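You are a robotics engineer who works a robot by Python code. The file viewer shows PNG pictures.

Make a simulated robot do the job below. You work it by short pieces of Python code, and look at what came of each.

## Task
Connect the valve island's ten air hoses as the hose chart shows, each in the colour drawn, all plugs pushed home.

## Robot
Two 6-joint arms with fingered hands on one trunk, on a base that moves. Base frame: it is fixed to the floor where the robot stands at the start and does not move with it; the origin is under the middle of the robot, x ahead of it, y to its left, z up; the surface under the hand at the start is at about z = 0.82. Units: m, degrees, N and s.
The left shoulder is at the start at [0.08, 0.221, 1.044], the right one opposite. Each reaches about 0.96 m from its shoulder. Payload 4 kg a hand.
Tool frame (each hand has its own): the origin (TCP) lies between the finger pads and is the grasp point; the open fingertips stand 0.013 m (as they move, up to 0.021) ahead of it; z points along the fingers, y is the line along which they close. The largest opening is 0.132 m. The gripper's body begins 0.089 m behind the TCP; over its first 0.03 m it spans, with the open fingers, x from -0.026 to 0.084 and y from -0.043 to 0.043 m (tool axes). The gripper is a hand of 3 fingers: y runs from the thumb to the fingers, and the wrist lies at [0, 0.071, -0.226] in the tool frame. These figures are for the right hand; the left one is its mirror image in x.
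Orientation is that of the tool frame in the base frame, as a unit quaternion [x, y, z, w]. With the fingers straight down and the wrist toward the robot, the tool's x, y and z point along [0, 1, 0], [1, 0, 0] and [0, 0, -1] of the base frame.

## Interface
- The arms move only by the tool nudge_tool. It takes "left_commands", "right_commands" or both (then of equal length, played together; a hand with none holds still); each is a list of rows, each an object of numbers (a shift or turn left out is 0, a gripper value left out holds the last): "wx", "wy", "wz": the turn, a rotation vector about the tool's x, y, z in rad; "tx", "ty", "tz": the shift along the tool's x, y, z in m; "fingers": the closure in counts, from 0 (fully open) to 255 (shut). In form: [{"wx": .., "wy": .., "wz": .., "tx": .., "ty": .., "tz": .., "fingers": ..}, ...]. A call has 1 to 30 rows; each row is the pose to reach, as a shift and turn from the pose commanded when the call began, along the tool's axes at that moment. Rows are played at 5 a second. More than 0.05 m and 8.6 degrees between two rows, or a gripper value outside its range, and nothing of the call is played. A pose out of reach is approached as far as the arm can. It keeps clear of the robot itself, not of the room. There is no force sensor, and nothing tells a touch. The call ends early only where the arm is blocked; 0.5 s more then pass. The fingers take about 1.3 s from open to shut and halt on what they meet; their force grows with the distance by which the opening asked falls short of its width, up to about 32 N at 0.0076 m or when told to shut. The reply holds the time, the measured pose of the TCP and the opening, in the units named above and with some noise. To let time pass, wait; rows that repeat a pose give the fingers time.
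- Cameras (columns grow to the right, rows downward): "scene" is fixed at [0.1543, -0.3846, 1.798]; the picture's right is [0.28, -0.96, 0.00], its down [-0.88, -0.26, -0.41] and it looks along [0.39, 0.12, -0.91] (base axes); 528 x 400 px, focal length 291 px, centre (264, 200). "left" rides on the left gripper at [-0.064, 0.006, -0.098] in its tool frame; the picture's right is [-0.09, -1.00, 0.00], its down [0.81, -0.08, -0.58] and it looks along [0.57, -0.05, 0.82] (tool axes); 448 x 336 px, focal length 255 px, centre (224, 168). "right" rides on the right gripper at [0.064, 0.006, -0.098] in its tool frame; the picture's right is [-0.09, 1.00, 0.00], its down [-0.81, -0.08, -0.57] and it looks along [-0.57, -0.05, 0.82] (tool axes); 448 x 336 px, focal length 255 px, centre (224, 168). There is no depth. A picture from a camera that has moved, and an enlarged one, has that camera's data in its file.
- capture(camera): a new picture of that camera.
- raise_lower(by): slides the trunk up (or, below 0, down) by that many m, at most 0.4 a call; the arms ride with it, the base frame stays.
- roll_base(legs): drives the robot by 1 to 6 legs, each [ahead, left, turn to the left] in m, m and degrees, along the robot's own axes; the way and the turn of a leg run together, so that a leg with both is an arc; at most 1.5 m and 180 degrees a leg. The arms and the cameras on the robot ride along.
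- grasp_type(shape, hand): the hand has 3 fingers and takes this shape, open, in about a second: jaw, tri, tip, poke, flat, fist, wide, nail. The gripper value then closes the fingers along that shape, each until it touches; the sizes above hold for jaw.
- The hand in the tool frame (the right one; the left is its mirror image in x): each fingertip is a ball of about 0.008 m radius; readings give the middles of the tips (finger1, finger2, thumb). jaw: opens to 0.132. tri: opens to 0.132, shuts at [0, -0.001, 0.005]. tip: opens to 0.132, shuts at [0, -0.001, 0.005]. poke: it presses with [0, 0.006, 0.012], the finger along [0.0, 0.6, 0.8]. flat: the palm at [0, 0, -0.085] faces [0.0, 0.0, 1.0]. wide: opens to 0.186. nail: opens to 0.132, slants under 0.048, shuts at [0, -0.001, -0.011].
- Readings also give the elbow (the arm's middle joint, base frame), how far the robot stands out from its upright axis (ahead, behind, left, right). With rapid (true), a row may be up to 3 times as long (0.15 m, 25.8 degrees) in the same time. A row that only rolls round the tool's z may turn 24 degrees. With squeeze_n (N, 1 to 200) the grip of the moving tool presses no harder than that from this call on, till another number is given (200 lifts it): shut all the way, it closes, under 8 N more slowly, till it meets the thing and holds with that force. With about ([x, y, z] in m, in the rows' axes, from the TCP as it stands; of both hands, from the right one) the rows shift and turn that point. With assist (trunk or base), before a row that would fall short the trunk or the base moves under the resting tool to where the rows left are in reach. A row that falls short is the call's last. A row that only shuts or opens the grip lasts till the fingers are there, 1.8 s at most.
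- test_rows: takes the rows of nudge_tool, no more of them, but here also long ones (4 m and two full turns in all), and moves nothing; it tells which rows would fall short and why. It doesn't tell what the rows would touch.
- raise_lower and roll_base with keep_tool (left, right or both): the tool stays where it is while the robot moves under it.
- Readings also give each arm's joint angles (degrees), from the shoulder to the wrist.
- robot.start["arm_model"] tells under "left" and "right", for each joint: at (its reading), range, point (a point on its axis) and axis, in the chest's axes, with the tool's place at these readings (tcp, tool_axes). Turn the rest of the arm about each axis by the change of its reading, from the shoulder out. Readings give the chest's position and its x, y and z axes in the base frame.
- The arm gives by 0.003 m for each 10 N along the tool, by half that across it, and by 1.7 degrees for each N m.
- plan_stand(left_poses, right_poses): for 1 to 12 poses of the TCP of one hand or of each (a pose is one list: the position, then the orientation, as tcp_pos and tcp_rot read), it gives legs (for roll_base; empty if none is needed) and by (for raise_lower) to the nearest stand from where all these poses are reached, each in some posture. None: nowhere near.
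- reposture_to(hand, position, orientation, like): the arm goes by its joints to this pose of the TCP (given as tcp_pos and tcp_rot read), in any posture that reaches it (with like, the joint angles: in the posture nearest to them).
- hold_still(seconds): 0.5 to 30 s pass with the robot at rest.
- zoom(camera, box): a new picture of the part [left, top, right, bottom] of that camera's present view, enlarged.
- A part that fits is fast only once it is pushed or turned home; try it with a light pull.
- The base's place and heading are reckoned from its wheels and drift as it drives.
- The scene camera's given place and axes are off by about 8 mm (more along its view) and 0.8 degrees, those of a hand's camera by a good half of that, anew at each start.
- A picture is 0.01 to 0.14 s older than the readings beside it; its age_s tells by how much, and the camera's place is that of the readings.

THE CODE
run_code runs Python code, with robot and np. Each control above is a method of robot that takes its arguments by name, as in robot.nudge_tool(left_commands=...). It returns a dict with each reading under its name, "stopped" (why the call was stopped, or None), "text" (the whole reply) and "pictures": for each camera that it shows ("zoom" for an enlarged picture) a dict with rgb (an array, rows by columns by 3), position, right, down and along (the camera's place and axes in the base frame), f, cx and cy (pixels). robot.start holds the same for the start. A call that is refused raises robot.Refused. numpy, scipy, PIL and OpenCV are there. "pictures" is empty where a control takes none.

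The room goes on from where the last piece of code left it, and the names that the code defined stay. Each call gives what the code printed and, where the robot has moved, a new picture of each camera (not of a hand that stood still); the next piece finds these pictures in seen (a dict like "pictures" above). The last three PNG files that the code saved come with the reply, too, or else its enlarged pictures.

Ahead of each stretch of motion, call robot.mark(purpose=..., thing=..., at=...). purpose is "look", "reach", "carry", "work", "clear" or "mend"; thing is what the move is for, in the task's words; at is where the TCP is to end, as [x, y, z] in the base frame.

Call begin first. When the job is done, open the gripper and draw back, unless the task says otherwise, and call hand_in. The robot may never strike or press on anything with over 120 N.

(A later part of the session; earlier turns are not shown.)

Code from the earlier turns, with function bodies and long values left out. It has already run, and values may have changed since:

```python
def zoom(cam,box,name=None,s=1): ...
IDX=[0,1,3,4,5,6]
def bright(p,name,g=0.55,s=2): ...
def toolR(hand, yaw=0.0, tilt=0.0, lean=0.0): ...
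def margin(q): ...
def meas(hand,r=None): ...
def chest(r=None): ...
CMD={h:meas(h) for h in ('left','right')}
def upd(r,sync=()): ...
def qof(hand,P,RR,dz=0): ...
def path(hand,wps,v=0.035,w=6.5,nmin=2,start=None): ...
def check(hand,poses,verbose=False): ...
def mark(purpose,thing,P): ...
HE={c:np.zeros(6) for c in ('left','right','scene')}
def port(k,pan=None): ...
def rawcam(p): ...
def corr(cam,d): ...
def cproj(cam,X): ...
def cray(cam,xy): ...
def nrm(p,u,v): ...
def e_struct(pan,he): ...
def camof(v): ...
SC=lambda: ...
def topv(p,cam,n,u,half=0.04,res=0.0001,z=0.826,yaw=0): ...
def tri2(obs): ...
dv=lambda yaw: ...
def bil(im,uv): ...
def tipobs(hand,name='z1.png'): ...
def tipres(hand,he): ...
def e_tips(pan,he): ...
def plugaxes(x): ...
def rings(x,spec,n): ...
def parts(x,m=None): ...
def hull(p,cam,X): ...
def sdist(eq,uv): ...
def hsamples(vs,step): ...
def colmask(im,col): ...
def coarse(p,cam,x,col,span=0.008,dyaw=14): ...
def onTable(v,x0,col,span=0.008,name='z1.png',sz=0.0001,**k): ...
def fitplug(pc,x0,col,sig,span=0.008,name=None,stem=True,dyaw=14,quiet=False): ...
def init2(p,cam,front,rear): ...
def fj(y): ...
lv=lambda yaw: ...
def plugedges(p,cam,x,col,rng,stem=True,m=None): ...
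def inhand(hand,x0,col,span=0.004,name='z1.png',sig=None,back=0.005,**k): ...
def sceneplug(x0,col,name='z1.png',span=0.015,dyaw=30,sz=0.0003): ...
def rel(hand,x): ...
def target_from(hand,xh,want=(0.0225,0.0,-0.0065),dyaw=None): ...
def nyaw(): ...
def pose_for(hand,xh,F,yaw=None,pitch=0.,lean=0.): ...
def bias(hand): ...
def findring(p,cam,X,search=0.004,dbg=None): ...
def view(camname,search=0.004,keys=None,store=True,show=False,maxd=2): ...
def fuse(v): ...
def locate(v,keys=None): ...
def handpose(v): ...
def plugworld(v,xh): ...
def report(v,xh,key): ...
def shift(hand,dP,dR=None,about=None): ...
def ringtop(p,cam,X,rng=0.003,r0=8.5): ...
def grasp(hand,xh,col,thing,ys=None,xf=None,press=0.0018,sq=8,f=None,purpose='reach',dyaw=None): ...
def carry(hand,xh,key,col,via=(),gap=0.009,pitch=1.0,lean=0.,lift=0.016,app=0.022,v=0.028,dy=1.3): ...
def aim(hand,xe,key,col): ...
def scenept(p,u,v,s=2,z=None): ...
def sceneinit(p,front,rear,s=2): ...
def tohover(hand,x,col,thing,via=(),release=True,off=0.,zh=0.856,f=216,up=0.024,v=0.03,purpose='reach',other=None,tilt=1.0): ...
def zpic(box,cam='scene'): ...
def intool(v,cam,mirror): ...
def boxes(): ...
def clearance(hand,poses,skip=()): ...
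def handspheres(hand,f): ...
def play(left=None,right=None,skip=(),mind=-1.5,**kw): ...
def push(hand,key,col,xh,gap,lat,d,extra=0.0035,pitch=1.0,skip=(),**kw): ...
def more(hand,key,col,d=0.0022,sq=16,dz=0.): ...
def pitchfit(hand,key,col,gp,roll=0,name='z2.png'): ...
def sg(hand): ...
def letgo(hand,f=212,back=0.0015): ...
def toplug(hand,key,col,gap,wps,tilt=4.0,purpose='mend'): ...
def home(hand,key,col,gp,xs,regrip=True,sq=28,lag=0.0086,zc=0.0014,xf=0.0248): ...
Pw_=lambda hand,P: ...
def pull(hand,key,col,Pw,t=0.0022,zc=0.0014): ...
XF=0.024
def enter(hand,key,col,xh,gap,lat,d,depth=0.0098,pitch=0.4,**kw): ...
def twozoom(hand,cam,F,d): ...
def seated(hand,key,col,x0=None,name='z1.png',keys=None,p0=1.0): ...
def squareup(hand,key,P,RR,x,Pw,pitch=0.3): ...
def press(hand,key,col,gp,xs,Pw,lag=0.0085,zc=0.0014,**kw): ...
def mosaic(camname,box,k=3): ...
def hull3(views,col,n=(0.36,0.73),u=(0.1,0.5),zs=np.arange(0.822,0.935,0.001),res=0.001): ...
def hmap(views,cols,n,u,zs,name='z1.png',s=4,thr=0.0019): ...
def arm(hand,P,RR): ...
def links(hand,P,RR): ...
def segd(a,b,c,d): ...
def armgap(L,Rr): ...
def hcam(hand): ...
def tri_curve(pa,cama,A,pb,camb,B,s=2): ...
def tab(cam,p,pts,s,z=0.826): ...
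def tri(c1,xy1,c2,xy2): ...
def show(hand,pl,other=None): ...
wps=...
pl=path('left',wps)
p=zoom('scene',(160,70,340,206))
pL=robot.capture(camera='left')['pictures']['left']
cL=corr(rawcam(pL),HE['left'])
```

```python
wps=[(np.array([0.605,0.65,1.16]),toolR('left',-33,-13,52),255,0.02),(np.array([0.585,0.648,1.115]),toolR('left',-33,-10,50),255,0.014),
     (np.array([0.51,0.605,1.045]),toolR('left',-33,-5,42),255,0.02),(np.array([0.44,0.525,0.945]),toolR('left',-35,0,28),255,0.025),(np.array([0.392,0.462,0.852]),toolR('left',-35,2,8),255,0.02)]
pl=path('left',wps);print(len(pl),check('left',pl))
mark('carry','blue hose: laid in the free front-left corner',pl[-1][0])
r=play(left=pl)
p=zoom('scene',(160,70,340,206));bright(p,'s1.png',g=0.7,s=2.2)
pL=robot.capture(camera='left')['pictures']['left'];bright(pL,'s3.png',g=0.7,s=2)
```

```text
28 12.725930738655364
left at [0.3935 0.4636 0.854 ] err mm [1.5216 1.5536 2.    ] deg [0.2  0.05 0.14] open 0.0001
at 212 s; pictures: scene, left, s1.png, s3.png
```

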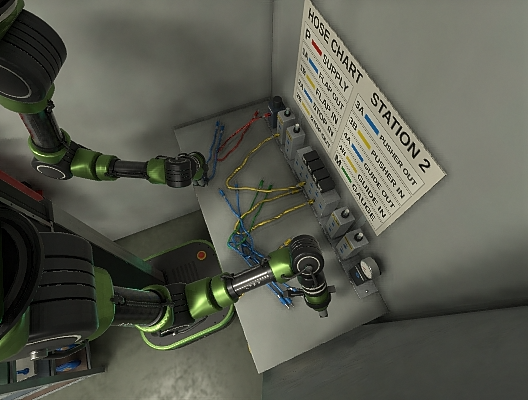

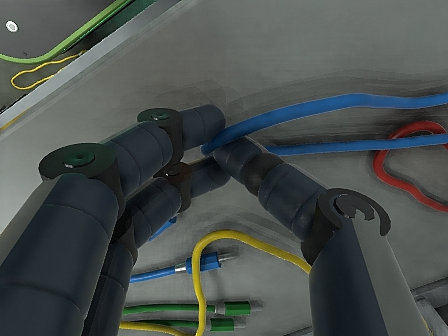

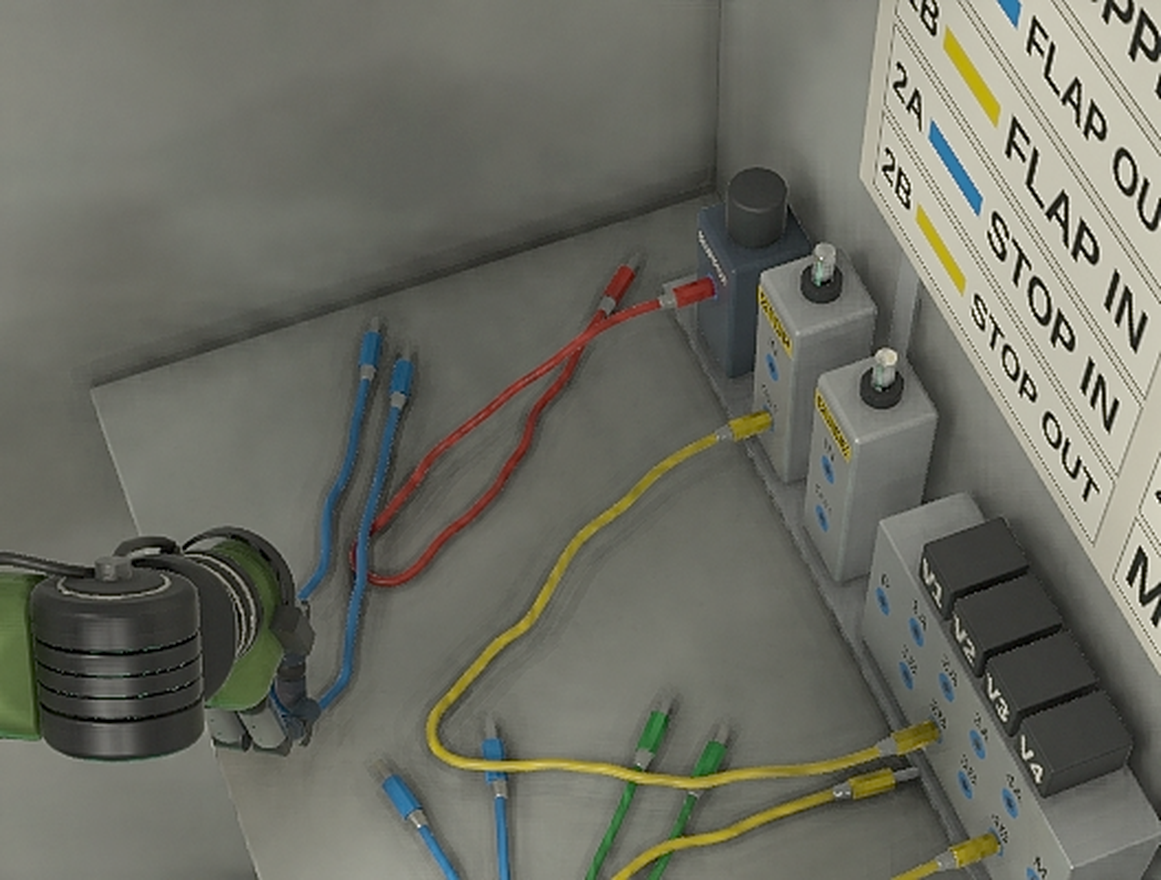

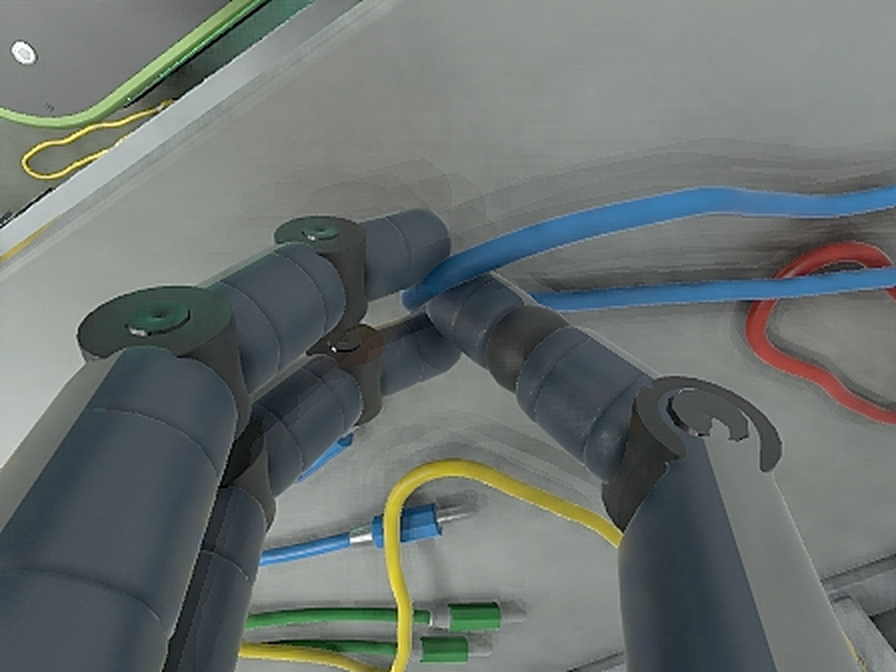

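```python
cL=corr(rawcam(pL),HE['left'])
pf=zoom('left',(0,30,140,135));bright(pf,'s2.png',g=0.5,s=2.4)
ps=zoom('scene',(205,250,325,341));bright(ps,'s1.png',g=0.7,s=2)
```

```text
at 212 s; pictures: s2.png, s1.png
```

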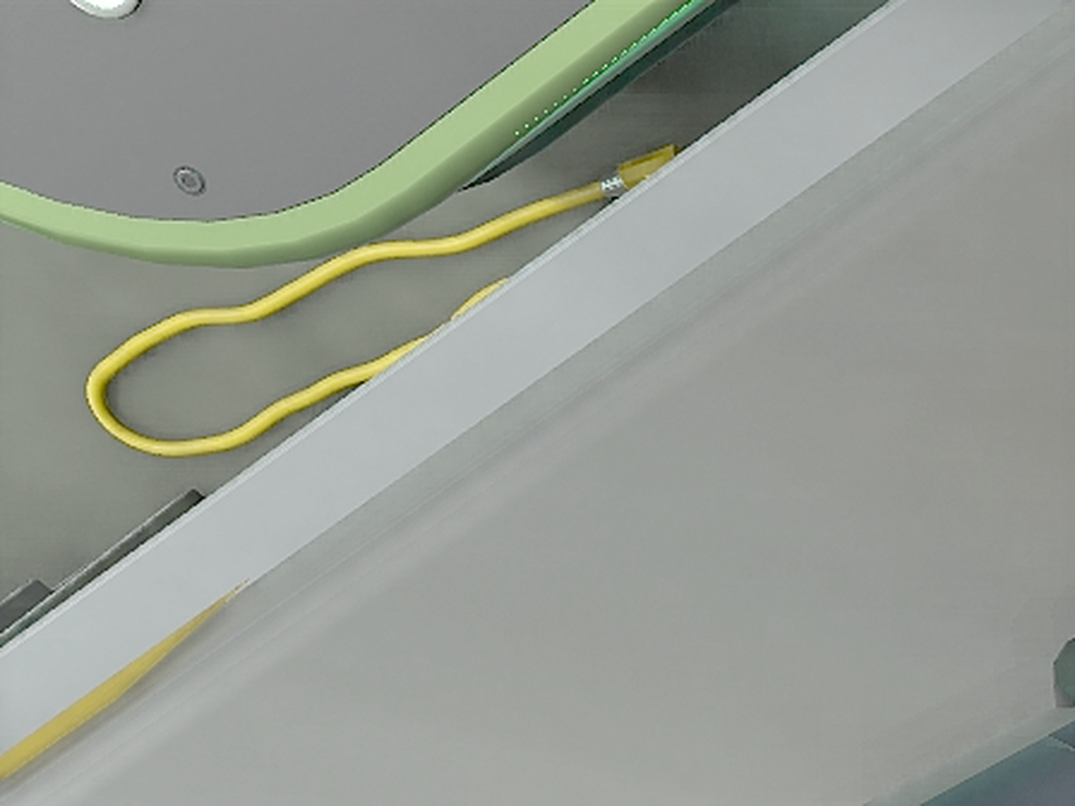

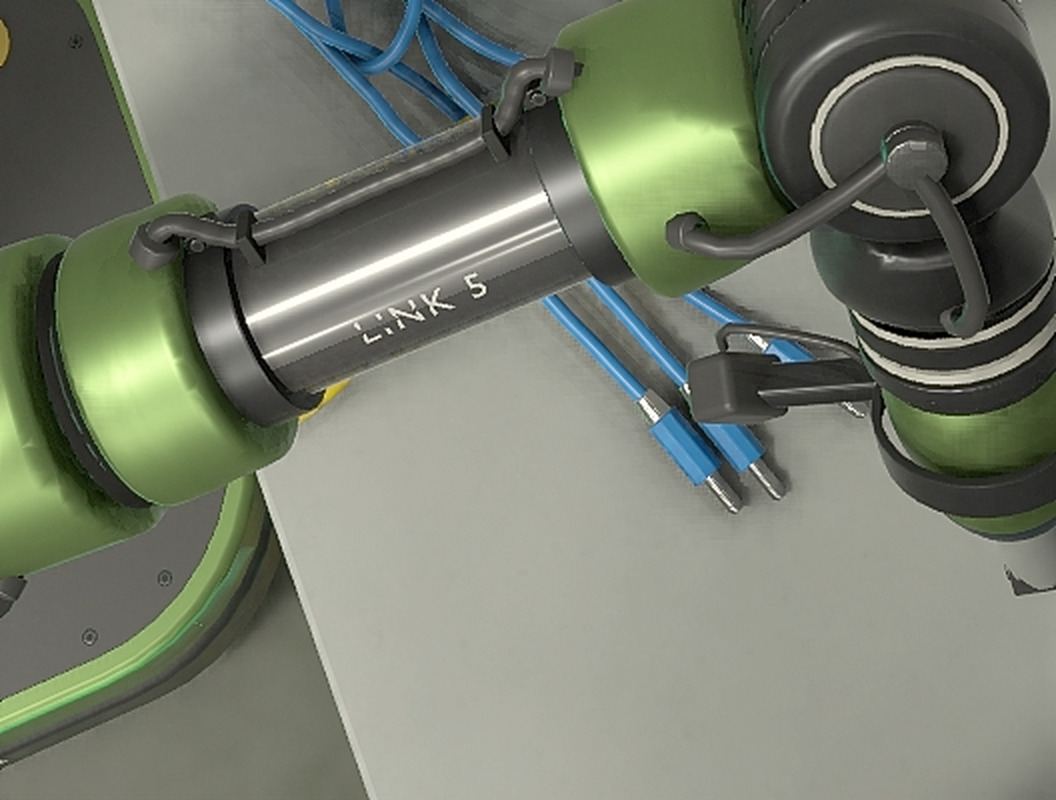

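```python
tab(cL,pf,[(675,157),(612,185),(450,245),(370,252),(240,312),(130,350),(95,395),(170,447),(290,403),(420,342),(505,282)],2.4,0.004)
xB1b=sceneinit(p,(388,775),(412,812),2.2);xB1b=sceneplug(xB1b,'blue');print(xB1b)
for dz in (0,0.05,0.1,0.14):
  for y in (60,70,80,90):
    g=np.r_[(xB1b[:3]-XF*dv(xB1b[3]))[:2],0.835]
    print(dz,y,[None if q is None else (q[IDX].round().tolist(),round(margin(q))) for q in (qof('left',g,toolR('left',y,1),dz),qof('right',g,toolR('right',y,1),dz))])
S=port('GUIDE OUT')
for dz in (-0.1,-0.05,0,0.05,0.1,0.14): print(dz,[None if q is None else (q[IDX].round().tolist(),round(margin(q))) for q in (qof('left',S-[0.018,0,-0.004],toolR('left',0,2),dz),qof('right',S-[0.018,0,-0.004],toolR('right',0,2),dz))])
```

```text
(675, 157) [0.351 0.113 0.004]
(612, 185) [0.346 0.083 0.004]
(450, 245) [0.328 0.009 0.004]
(370, 252) [ 0.313 -0.02   0.004]
(240, 312) [ 0.302 -0.084  0.004]
(130, 350) [ 0.289 -0.135  0.004]
(95, 395) [ 0.294 -0.163  0.004]
(170, 447) [ 0.324 -0.158  0.004]
(290, 403) [ 0.338 -0.101  0.004]
(420, 342) [ 0.349 -0.034  0.004]
(505, 282) [0.35  0.015 0.004]
plug [0.433  0.4071 0.8287] yaw 100.3 pitch 0.0 roll -2 n [49, 19, 7] med res 0.37 score 0.89
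[  0.433    0.4071   0.8287 100.2509   0.0022  -2.2939]
0 60 [([-21.0, -4.0, 99.0, -9.0, -134.0, -13.0], -19), ([-61.0, 9.0, 84.0, -40.0, -92.0, -91.0], 23)]
0 70 [([-19.0, -3.0, 98.0, -2.0, -135.0, -2.0], -20), ([-61.0, 7.0, 86.0, -39.0, -86.0, -99.0], 29)]
0 80 [([-17.0, -3.0, 98.0, 5.0, -135.0, 10.0], -20), ([-60.0, 5.0, 89.0, -37.0, -80.0, -108.0], 35)]
0 90 [([-15.0, -3.0, 99.0, 12.0, -134.0, 21.0], -19), ([-60.0, 4.0, 91.0, -35.0, -74.0, -117.0], 41)]
0.05 60 [([-21.0, -3.0, 89.0, -8.0, -126.0, -11.0], -11), ([-61.0, 10.0, 74.0, -40.0, -85.0, -85.0], 30)]
0.05 70 [([-19.0, -3.0, 89.0, -2.0, -127.0, -1.0], -12), ([-61.0, 8.0, 77.0, -40.0, -79.0, -93.0], 36)]
0.05 80 [([-17.0, -3.0, 89.0, 5.0, -126.0, 9.0], -11), ([-60.0, 6.0, 79.0, -39.0, -73.0, -102.0], 42)]
0.05 90 [([-15.0, -3.0, 89.0, 11.0, -125.0, 19.0], -10), ([-60.0, 5.0, 81.0, -36.0, -67.0, -111.0], 47)]
0.1 60 [([-21.0, -1.0, 79.0, -7.0, -117.0, -10.0], -2), ([-61.0, 13.0, 62.0, -41.0, -78.0, -79.0], 37)]
0.1 70 [([-19.0, -1.0, 78.0, -2.0, -118.0, -1.0], -3), ([-61.0, 11.0, 65.0, -41.0, -72.0, -87.0], 43)]
0.1 80 [([-17.0, -1.0, 78.0, 4.0, -118.0, 8.0], -3), ([-60.0, 9.0, 68.0, -41.0, -66.0, -96.0], 47)]
0.1 90 [([-15.0, -1.0, 79.0, 10.0, -117.0, 17.0], -2), ([-60.0, 7.0, 70.0, -39.0, -59.0, -105.0], 47)]
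0.14 60 [([-21.0, 2.0, 69.0, -7.0, -110.0, -9.0], 5), ([-61.0, 17.0, 49.0, -43.0, -71.0, -73.0], 44)]
0.14 70 [([-19.0, 2.0, 68.0, -1.0, -110.0, -1.0], 5), ([-61.0, 14.0, 53.0, -44.0, -66.0, -81.0], 46)]
0.14 80 [([-17.0, 2.0, 68.0, 4.0, -110.0, 7.0], 5), ([-60.0, 12.0, 56.0, -44.0, -60.0, -89.0], 47)]
0.14 90 [([-15.0, 2.0, 69.0, 9.0, -109.0, 15.0], 6), ([-60.0, 10.0, 59.0, -43.0, -53.0, -99.0], 47)]
-0.1 [([-9.0, 28.0, 79.0, -42.0, -108.0, -93.0], 7), None]
-0.05 [([-9.0, 27.0, 72.0, -41.0, -102.0, -87.0], 13), None]
0 [([-9.0, 27.0, 63.0, -40.0, -95.0, -82.0], 20), None]
0.05 [([-9.0, 29.0, 52.0, -40.0, -88.0, -76.0], 27), None]
0.1 [([-9.0, 35.0, 34.0, -41.0, -78.0, -67.0], 32), None]
0.14 [None, None]
at 212 s; pictures: z1.png
```

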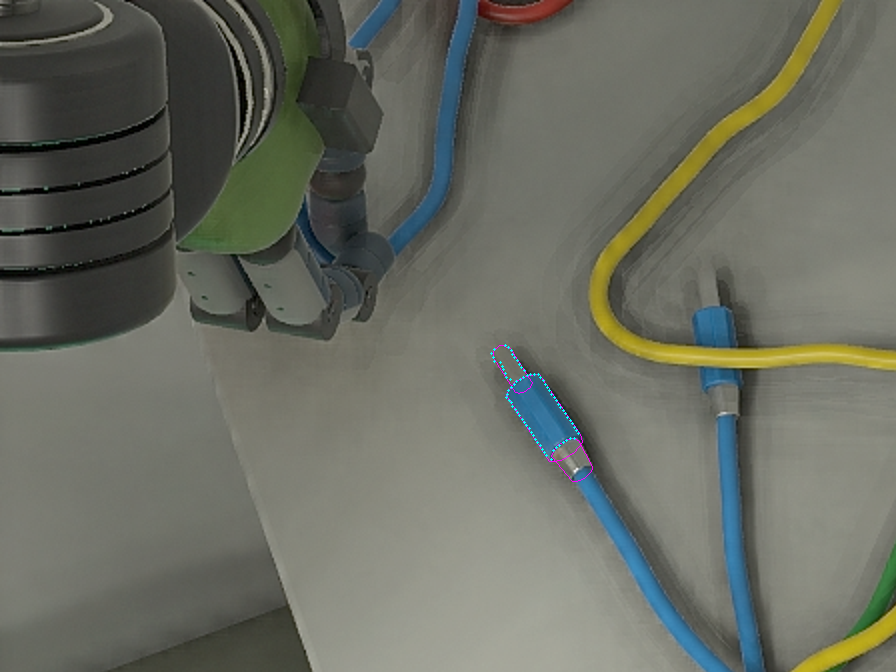

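```python
P0,R0=CMD['left']
mark('clear','blue hose laid in the corner',P0+[0,0,0.135])
Ro=toolR('left',-35,2,2)
r=play(left=[(P0+[0.002,0.003,-0.003],toolR('left',-35,2,5),225),(P0+[0.004,0.006,-0.006],Ro,195),(P0+[0.004,0.006,-0.004],Ro,185),(P0+[0.004,0.006,0.008],Ro,185),(P0+[0.004,0.006,0.02],Ro,185)])
pL=robot.capture(camera='left')['pictures']['left'];bright(pL,'s3.png',g=0.7,s=2)
```

```text
left at [0.3977 0.4695 0.8727] err mm [1.6642 1.4637 0.7   ] deg [0.12 0.09 0.01] open 0.0366
at 214 s; pictures: scene, left, s3.png
```

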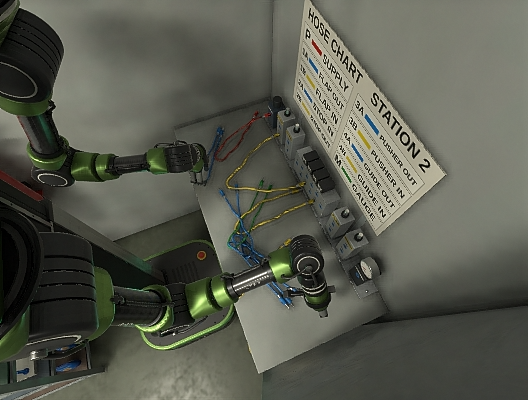

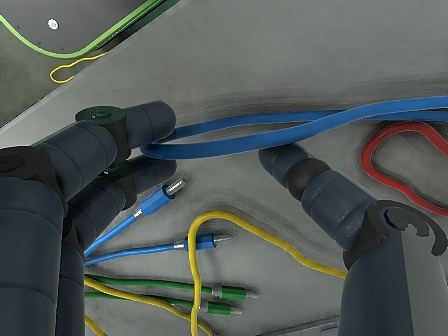

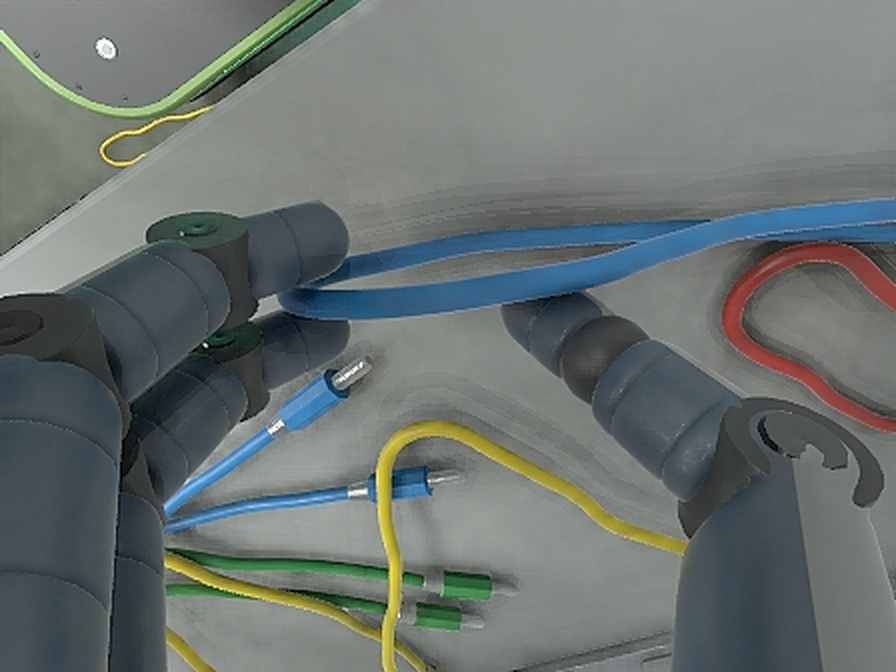

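```python
pf=zoom('left',(100,70,340,250));bright(pf,'s2.png',g=0.55,s=2.2)
ps=zoom('scene',(170,115,258,181));bright(ps,'s1.png',g=0.6,s=2)
```

```text
at 214 s; pictures: s2.png, s1.png
```

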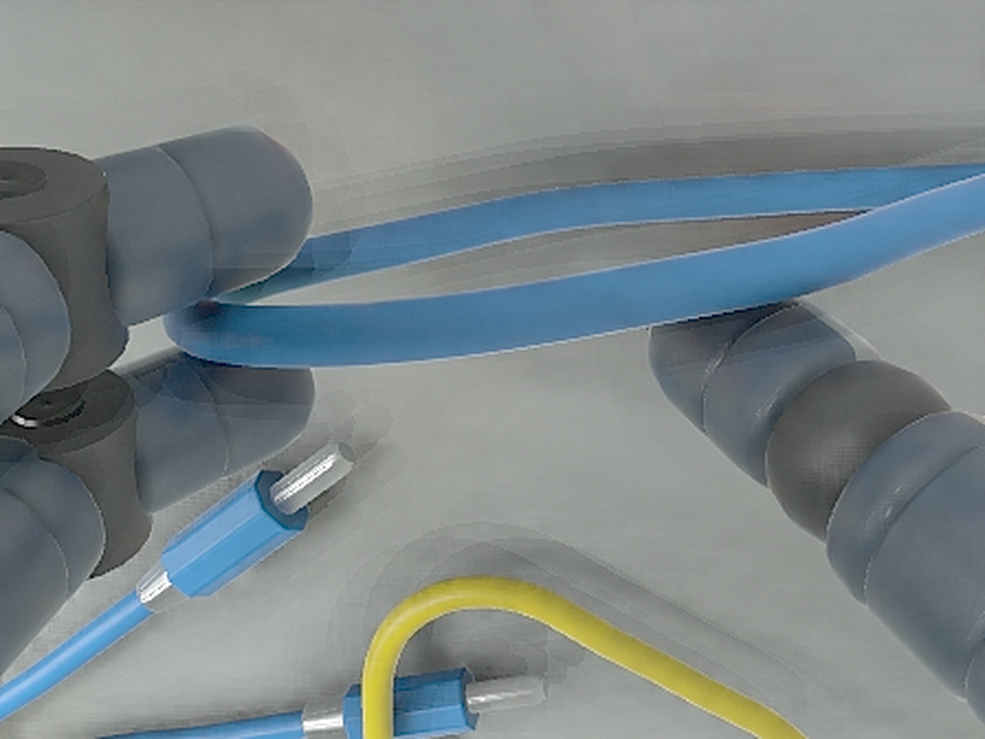

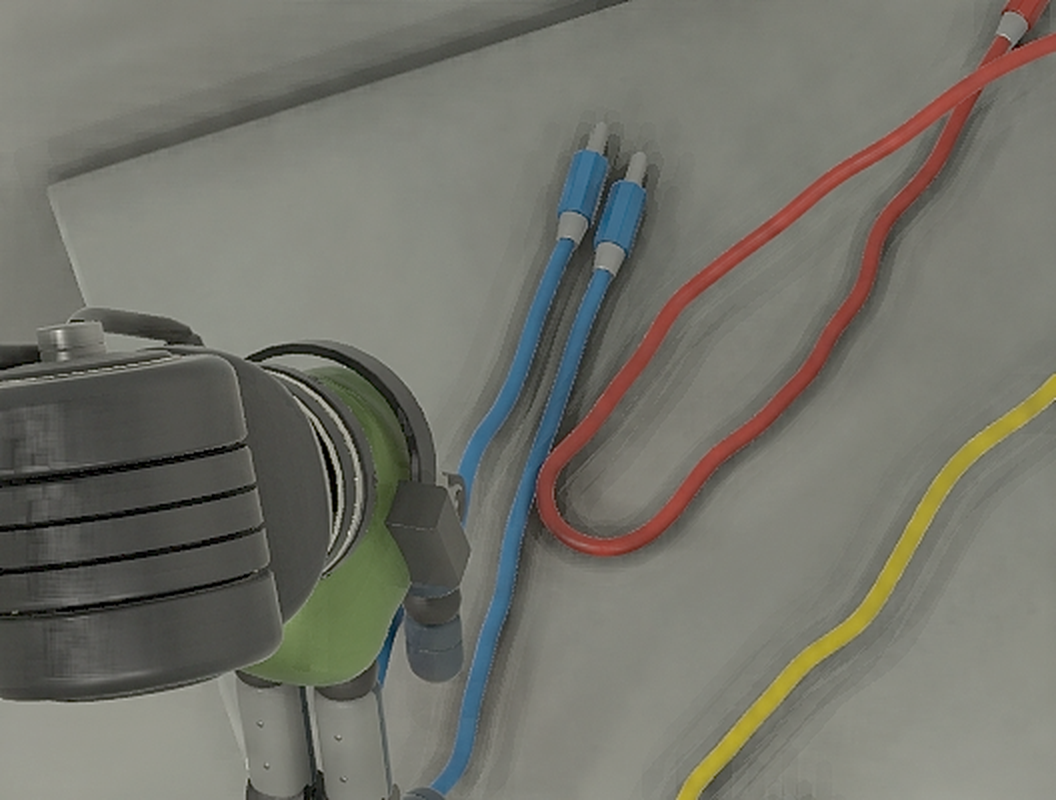

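```python
P0,R0=CMD['left'];ex=R0[:,0];ey=R0[:,1]
mark('clear','blue hose laid in the corner',P0+0.01*ex+0.008*ey+[0,0,0.02])
r=play(left=[(P0+0.005*ex+0.002*ey,R0,160),(P0+0.01*ex+0.005*ey+[0,0,0.002],R0,135),(P0+0.01*ex+0.008*ey+[0,0,0.010],R0,120),(P0+0.01*ex+0.008*ey+[0,0,0.022],R0,120)])
pL=robot.capture(camera='left')['pictures']['left'];bright(pL,'s3.png',g=0.7,s=2)
```

```text
left at [0.4001 0.4566 0.8936] err mm [ 0.4927  0.8563 -0.4696] deg [0.12 0.09 0.01] open 0.0698
at 215 s; pictures: scene, left, s3.png
```

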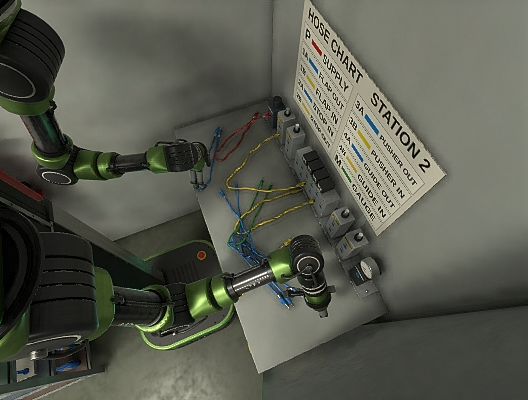

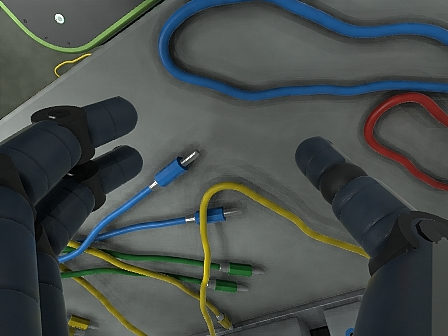

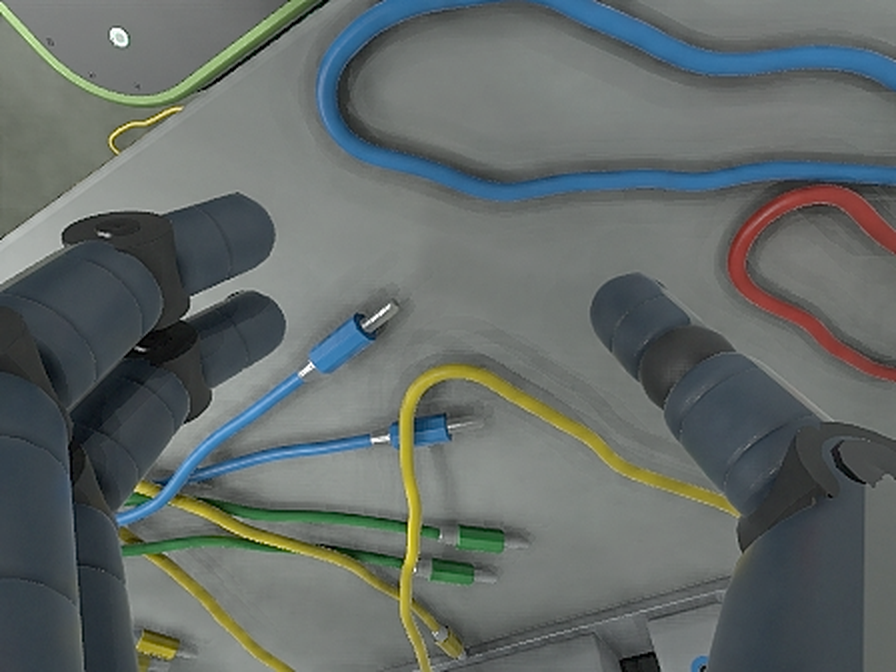

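```python
mark('reach','blue hose plugs lying sideways',CMD['left'][0]+[0,0,0.135])
r=robot.raise_lower(by=0.135);upd(r,('left','right'));print(chest()[0],CMD['left'][0],CMD['right'][0])
p=zoom('scene',(190,190,370,326));bright(p,'s1.png',g=0.7,s=2.4)
pL=robot.capture(camera='left')['pictures']['left'];bright(pL,'s3.png',g=0.7,s=2)
pR=robot.capture(camera='right')['pictures']['right'];bright(pR,'s2.png',g=0.7,s=2)
```

```text
[0.0816 0.2524 1.5779] [0.4016 0.4586 1.0281] [ 0.5797 -0.0789  1.0629]
at 218 s; pictures: scene, right, left, s1.png, s3.png, s2.png
```

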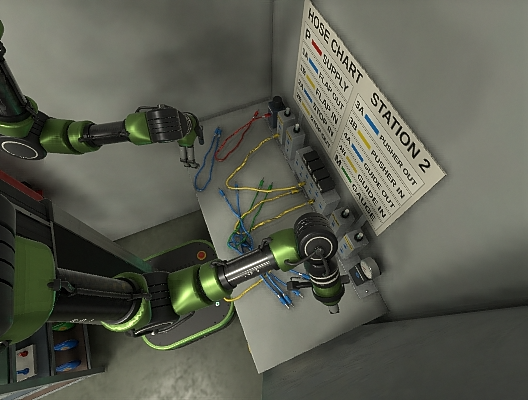

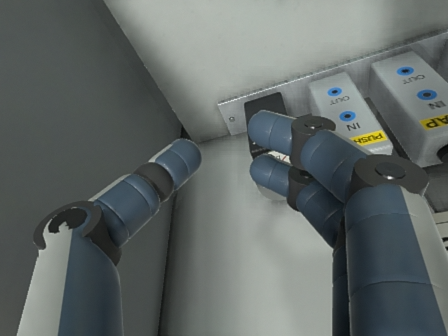

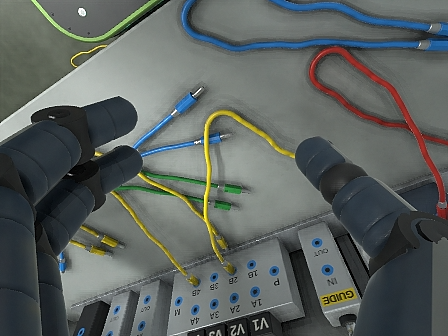

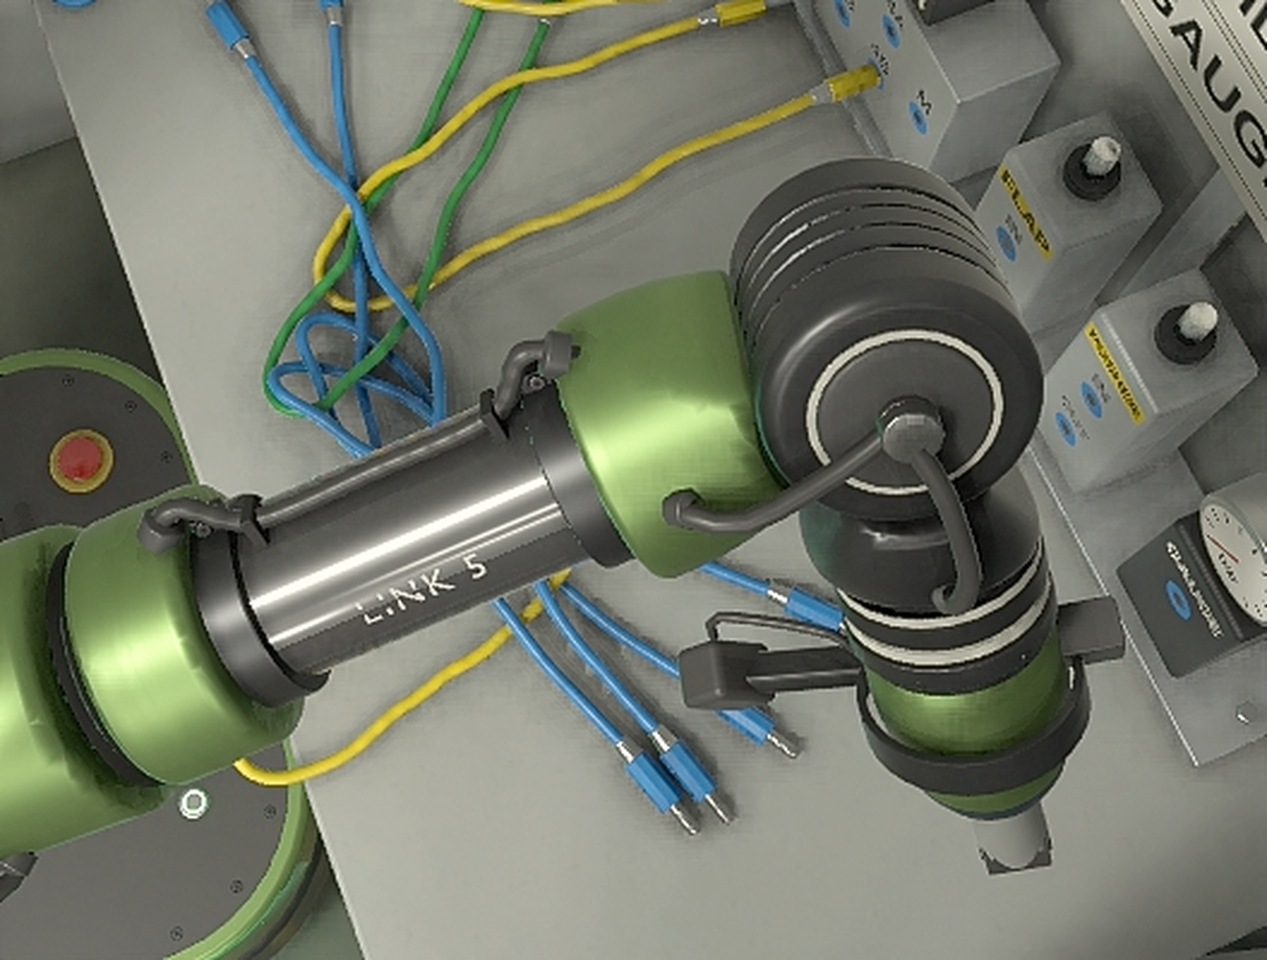

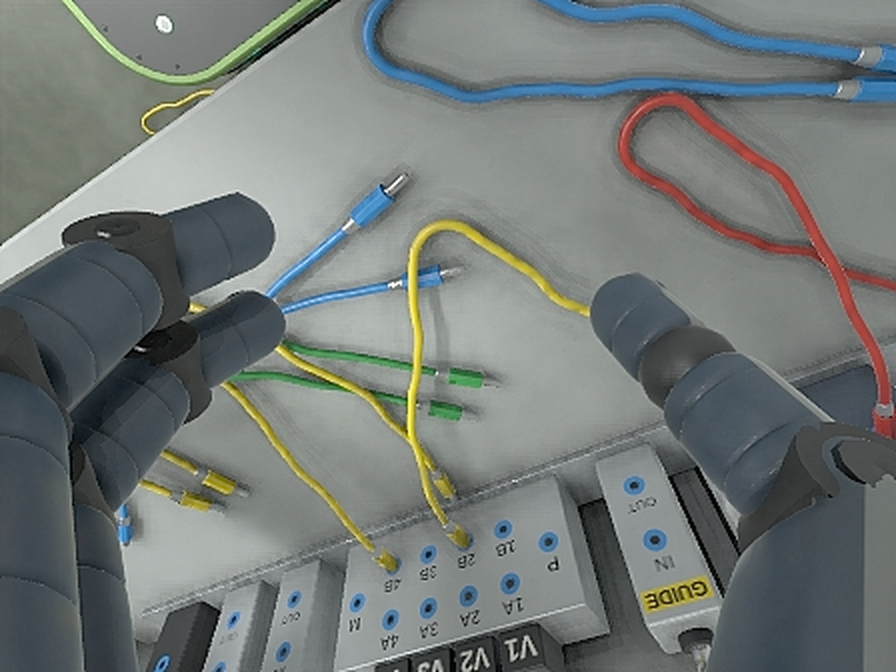

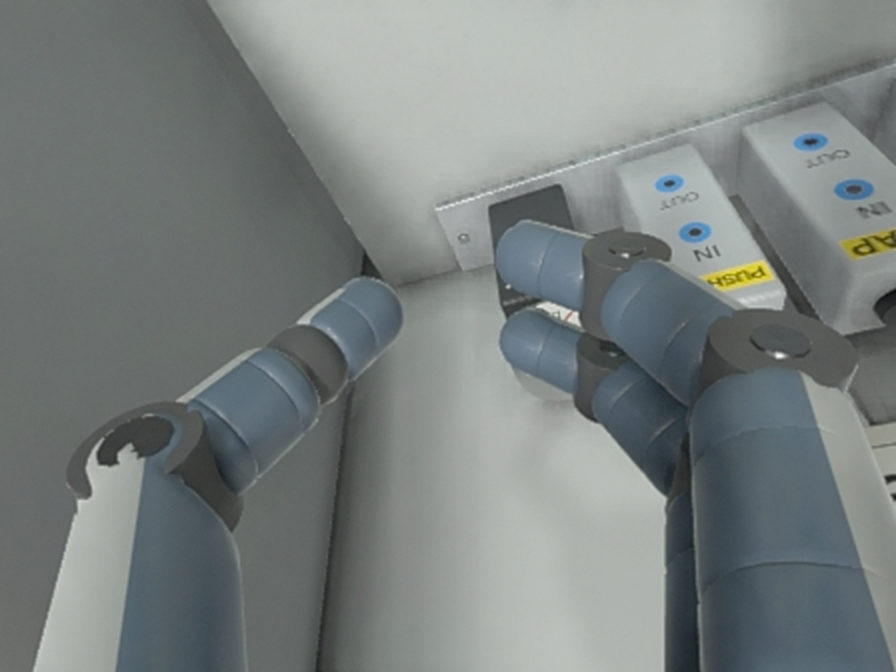

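```python
tab(SC(),p,[(325,285),(290,320),(272,370),(275,402),(300,410),(330,395),(380,355),(280,378),(305,330),(320,270)],2.4,0.835)
pl=path('left',[(np.array([0.40,0.30,0.95]),toolR('left',-75,10),190),(np.array([0.405,0.205,0.895]),toolR('left',-90,12),200,0.025)],v=0.035)
print(len(pl),check('left',pl),min(armgap(a,CMD['right']) for a in pl))
mark('reach','green hose: its loop',pl[-1][0])
r=play(left=pl)
pL=robot.capture(camera='left')['pictures']['left'];bright(pL,'s3.png',g=0.7,s=2);cL=corr(rawcam(pL),HE['left'])
ps=zoom('scene',(205,205,293,271));bright(ps,'s1.png',g=0.7,s=2)
```

```text
(325, 285) [0.431 0.236 0.835]
(290, 320) [0.409 0.226 0.835]
(272, 370) [0.392 0.205 0.835]
(275, 402) [0.388 0.189 0.835]
(300, 410) [0.397 0.181 0.835]
(330, 395) [0.413 0.182 0.835]
(380, 355) [0.443 0.192 0.835]
(280, 378) [0.394 0.2   0.835]
(305, 330) [0.414 0.218 0.835]
(320, 270) [0.432 0.244 0.835]
13 20.083296655566272 0.25803087350603865
left at [0.4043 0.2024 0.8985] err mm [-0.7379 -2.6061  3.5   ] deg [-0.06 -0.03 -0.34] open 0.0282
at 221 s; pictures: scene, left, s3.png, s1.png
```

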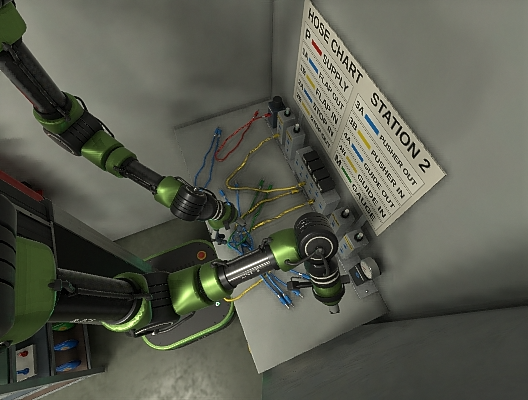

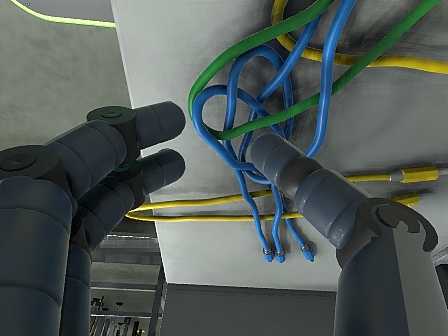

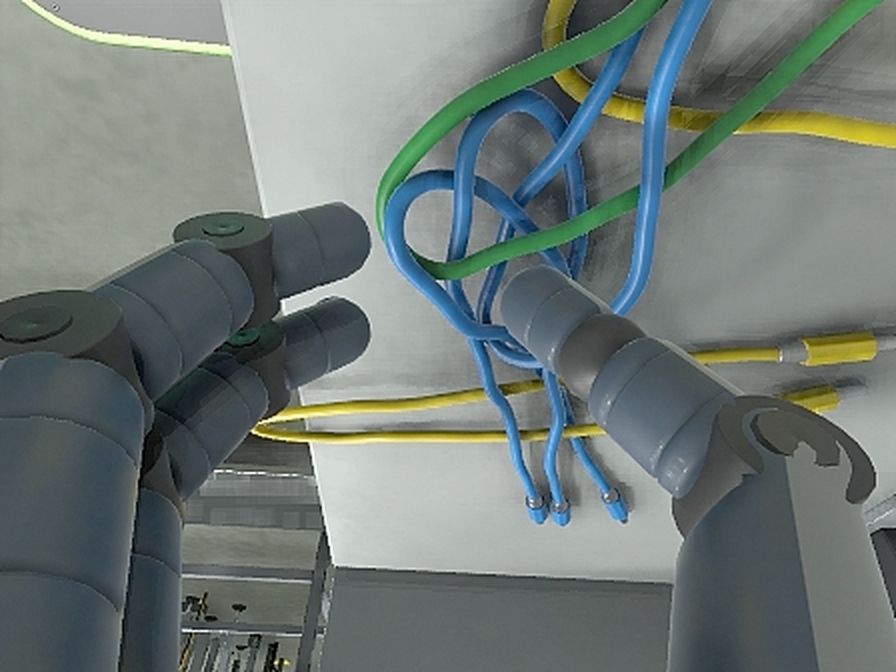

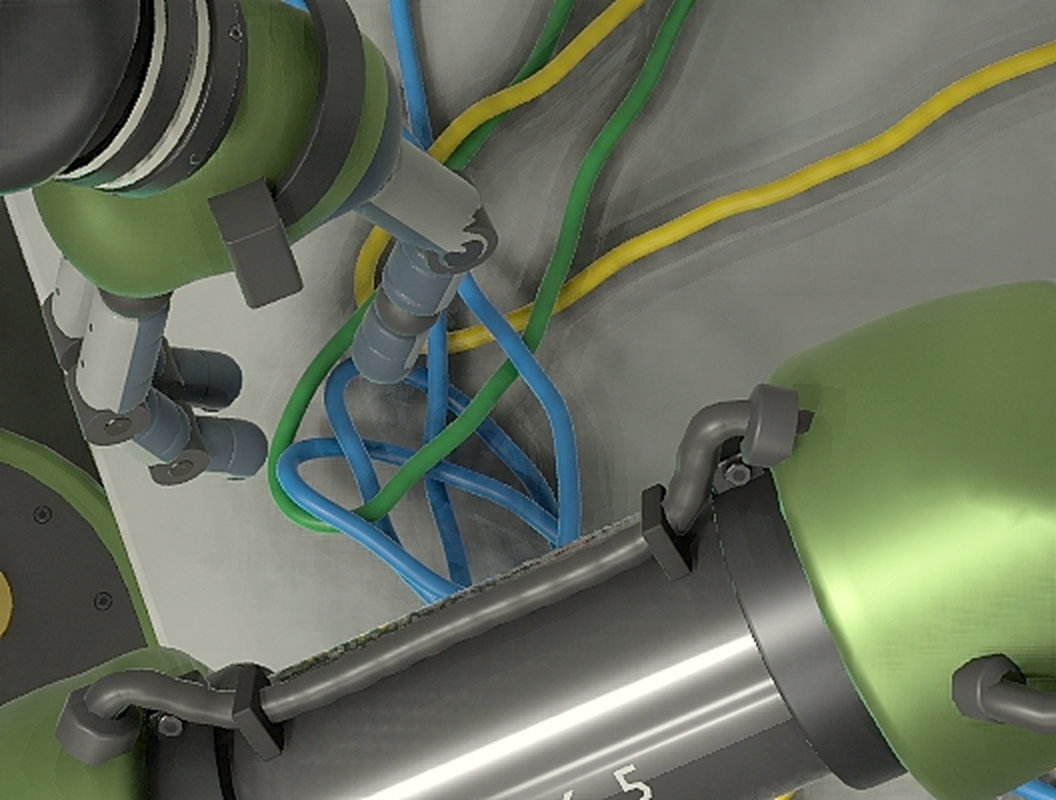

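```python
print('Gb');Gb=tri_curve(pL,cL,[(640,12),(560,57),(480,97),(420,145),(390,195),(386,230)],ps,SC(),[(410,245),(370,305),(330,355),(298,400),(280,450),(278,490),(300,518),(335,528)])
print('Ga');Ga=tri_curve(pL,cL,[(445,270),(520,245),(600,215),(700,150),(800,70)],ps,SC(),[(335,528),(375,508),(420,465),(470,420),(520,365),(555,280),(580,190),(620,120)])
print('B3');_=tri_curve(pL,cL,[(440,180),(402,200),(396,235),(425,285),(470,330)],ps,SC(),[(380,453),(330,448),(297,455),(288,475),(305,502),(370,540),(440,598)])
print('B4');_=tri_curve(pL,cL,[(525,100),(485,118),(466,165),(460,240)],ps,SC(),[(410,375),(365,366),(340,378),(334,410),(355,460),(385,530)])
```

```text
Gb
(640, 12) [0.4462 0.2475 0.8392] 0.1
(560, 57) [0.4301 0.2359 0.8382] 0.0
(480, 97) [0.4113 0.2243 0.8381] 0.1
(420, 145) [0.3944 0.1913 0.8022] 0.0
(390, 195) [0.3875 0.1952 0.8428] 0.0
(386, 230) [0.3875 0.1912 0.855 ] 0.0
Ga
(445, 270) [0.4058 0.1744 0.8507] 0.1
(520, 245) [0.4289 0.1837 0.847 ] 0.1
(600, 215) [0.4519 0.1945 0.8434] 0.0
(700, 150) [0.4759 0.215  0.838 ] 0.2
(800, 70) [0.4934 0.2372 0.8353] 0.1
B3
(440, 180) [0.4025 0.183  0.8108] 0.0
(402, 200) [0.3911 0.1933 0.842 ] 0.0
(396, 235) [0.3906 0.1912 0.857 ] 0.0
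(425, 285) [0.3998 0.1721 0.8561] 0.0
(470, 330) [0.4129 0.1803 0.8824] 0.0
B4
(525, 100) [0.4249 0.2208 0.8286] 0.0
(485, 118) [0.4135 0.2178 0.8359] 0.0
(466, 165) [0.4094 0.2062 0.8413] 0.0
(460, 240) [0.4094 0.1881 0.8529] 0.0
at 221 s; pictures: none, as the robot has not moved
```

```python
print('B3a');_=tri_curve(pL,cL,[(500,203),(530,232),(555,258)],ps,SC(),[(380,453),(420,465),(460,478),(510,500),(555,530)])
print('B1a');_=tri_curve(pL,cL,[(620,60),(580,125),(530,187),(503,225),(488,290)],ps,SC(),[(437,330),(437,400),(436,470),(447,530),(460,585)])
print('B1b');_=tri_curve(pL,cL,[(690,15),(660,90),(650,190),(640,270)],ps,SC(),[(465,285),(505,335),(545,385),(565,430),(570,490),(568,540)])
def best(hand,P,yaws,tilts=(0,15,30,45),leans=(-30,-15,0,15,30),dz=0,k=3):
    b=[]
    for y in yaws:
        for t in tilts:
            for l in leans:
                q=qof(hand,np.array(P),toolR(hand,y,t,l),dz)
                if q is not None: b.append((round(margin(q)),y,t,l,q[IDX].round().tolist()))
    b.sort(key=lambda x:-(min(x[0],12)*10-abs(x[2])*0.3-abs(x[3])*0.3));print(P,*b[:k],sep='\n   ')
for P in [(0.433,0.185,0.85),(0.44,0.2,0.95),(0.46,0.22,1.1),(0.48,0.25,1.25),(0.40,0.38,1.22),(0.39,0.22,1.03),(0.39,0.08,0.86)]: best('left',P,(0,15),k=2)
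```

```text
B3a
(500, 203) [0.4221 0.1901 0.8342] 0.0
(530, 232) [0.434  0.1798 0.8341] 0.0
(555, 258) [0.4456 0.1683 0.8322] 0.0
B1a
(620, 60) [0.4491 0.2294 0.818 ] 5.6
(580, 125) [0.4423 0.2153 0.8291] 0.0
(530, 187) [0.4325 0.1914 0.825 ] 0.0
(503, 225) [0.4272 0.1705 0.8175] 0.0
(488, 290) [0.4241 0.1502 0.8315] 0.4
B1b
(690, 15) [0.4631 0.2409 0.8173] 8.9
(660, 90) [0.4578 0.2305 0.839 ] 0.1
(650, 190) [0.4643 0.2039 0.8427] 0.0
(640, 270) [0.4668 0.1819 0.8528] 0.0
(0.433, 0.185, 0.85)
   (12, 0, 0, 0, [-52.0, 16.0, 54.0, -23.0, -103.0, -36.0])
   (21, 0, 0, -15, [-47.0, 7.0, 68.0, -17.0, -94.0, -41.0])
(0.44, 0.2, 0.95)
   (16, 0, 0, -30, [-38.0, -4.0, 97.0, -8.0, -99.0, -52.0])
   (14, 15, 0, -30, [-40.0, -5.0, 98.0, -6.0, -101.0, -36.0])
(0.46, 0.22, 1.1)
   (13, 0, 45, -30, [-59.0, -16.0, 123.0, -39.0, -102.0, -14.0])
   (9, 0, 30, -30, [-49.0, -13.0, 126.0, -27.0, -106.0, -33.0])
(0.48, 0.25, 1.25)
   (-5, 0, 45, -30, [-52.0, -7.0, 143.0, -44.0, -120.0, -40.0])
   (-8, 0, 45, 30, [-66.0, 7.0, 114.0, -100.0, -123.0, -83.0])
(0.4, 0.38, 1.22)
   (-7, 0, 45, -15, [-56.0, -32.0, 154.0, -54.0, -117.0, -40.0])
   (-8, 15, 45, -30, [-55.0, -32.0, 155.0, -44.0, -120.0, -17.0])
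(0.39, 0.22, 1.03)
   (15, 0, 30, -30, [-61.0, -21.0, 121.0, -27.0, -100.0, -15.0])
   (15, 0, 45, -30, [-73.0, -21.0, 116.0, -38.0, -100.0, 5.0])
(0.39, 0.08, 0.86)
   (17, 0, 0, 0, [-63.0, 33.0, 29.0, -17.0, -98.0, -23.0])
   (17, 15, 0, 0, [-61.0, 36.0, 22.0, -8.0, -98.0, -11.0])
at 221 s; pictures: none, as the robot has not moved
```

```python
def err(hand): return meas(hand)[0]-CMD[hand][0]
e=err('left');Rg=toolR('left',18,2,-4)
Ph=np.array([0.436,0.187,0.872])-e*[0.5,0.5,0.7]
pl=path('left',[(np.array([0.425,0.20,0.897]),toolR('left',-20,5,-3),205),(Ph,Rg,205,0.012)],w=7.5)
print(len(pl),check('left',pl),min(armgap(a,CMD['right']) for a in pl))
mark('reach','green hose: its loop',pl[-1][0])
r=play(left=pl)
pL=robot.capture(camera='left')['pictures']['left'];bright(pL,'s3.png',g=0.7,s=2);cL=corr(rawcam(pL),HE['left'])
print(cproj(cL,Ga)*255*2+[448,336])
```

```text
16 6.489964132988504 0.1781212426144564
left at [0.4353 0.1862 0.8717] err mm [-1.0455 -2.0548  2.15  ] deg [ 0.21 -0.01  0.16] open 0.0266
[[441.5505 123.7857]
 [441.6393 225.6553]
 [446.63   304.0761]
 [477.0202 373.5668]
 [512.9623 423.2428]]
at 224 s; pictures: scene, left, s3.png
```

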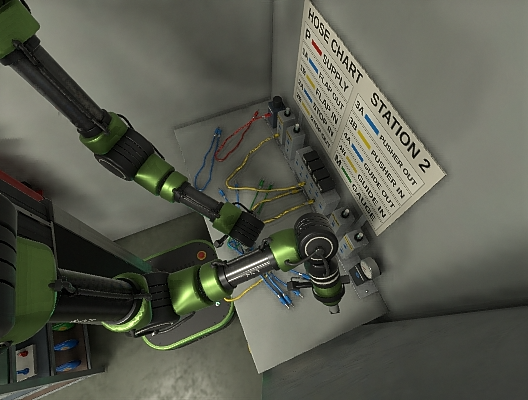

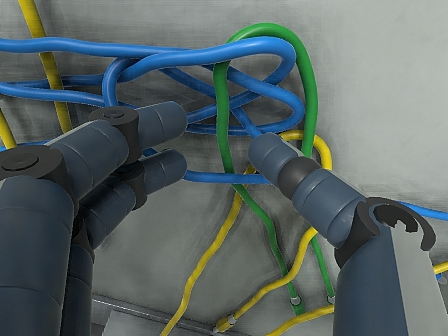

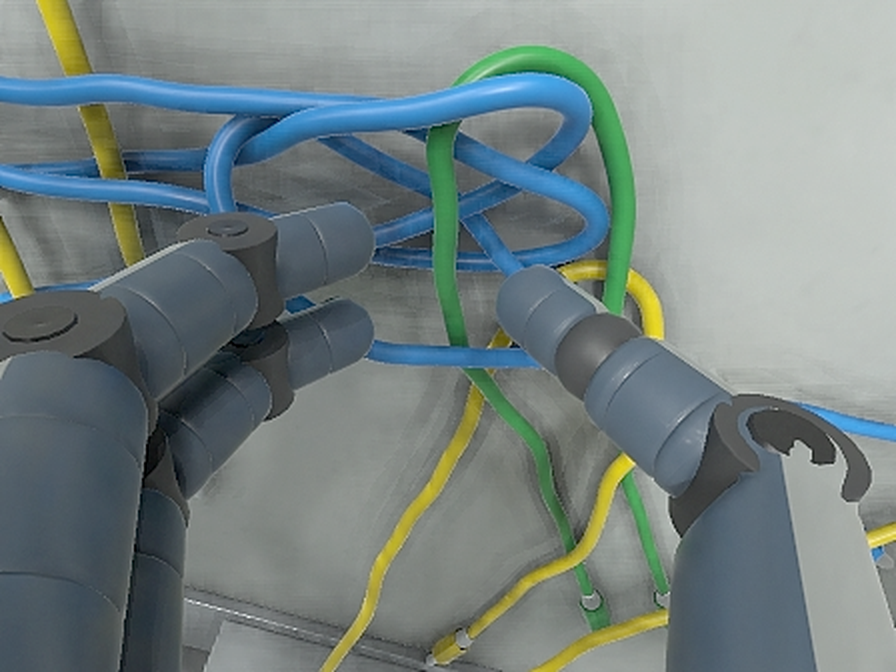

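```python
P0,R0=CMD['left'];Pg=P0+[0,0,-0.0255]
mark('reach','green hose: its loop',Pg)
r=play(left=path('left',[(Pg,R0,205,0.008)])+[(Pg,R0,255)]*2,squeeze_n=10);print(r['left_fingertips'])
pL=zoom('left',(120,30,360,210));bright(pL,'s3.png',g=0.6,s=2)
```

```text
left at [0.4359 0.1849 0.8451] err mm [-0.4758 -3.4169  1.05  ] deg [ 0.11 -0.09  0.02] open 0.0
[[-0.0115, 0.006, 0.0064], [0.0128, 0.0072, 0.0063], [0.0006, -0.0101, 0.0052]]
at 228 s; pictures: scene, left, s3.png
```

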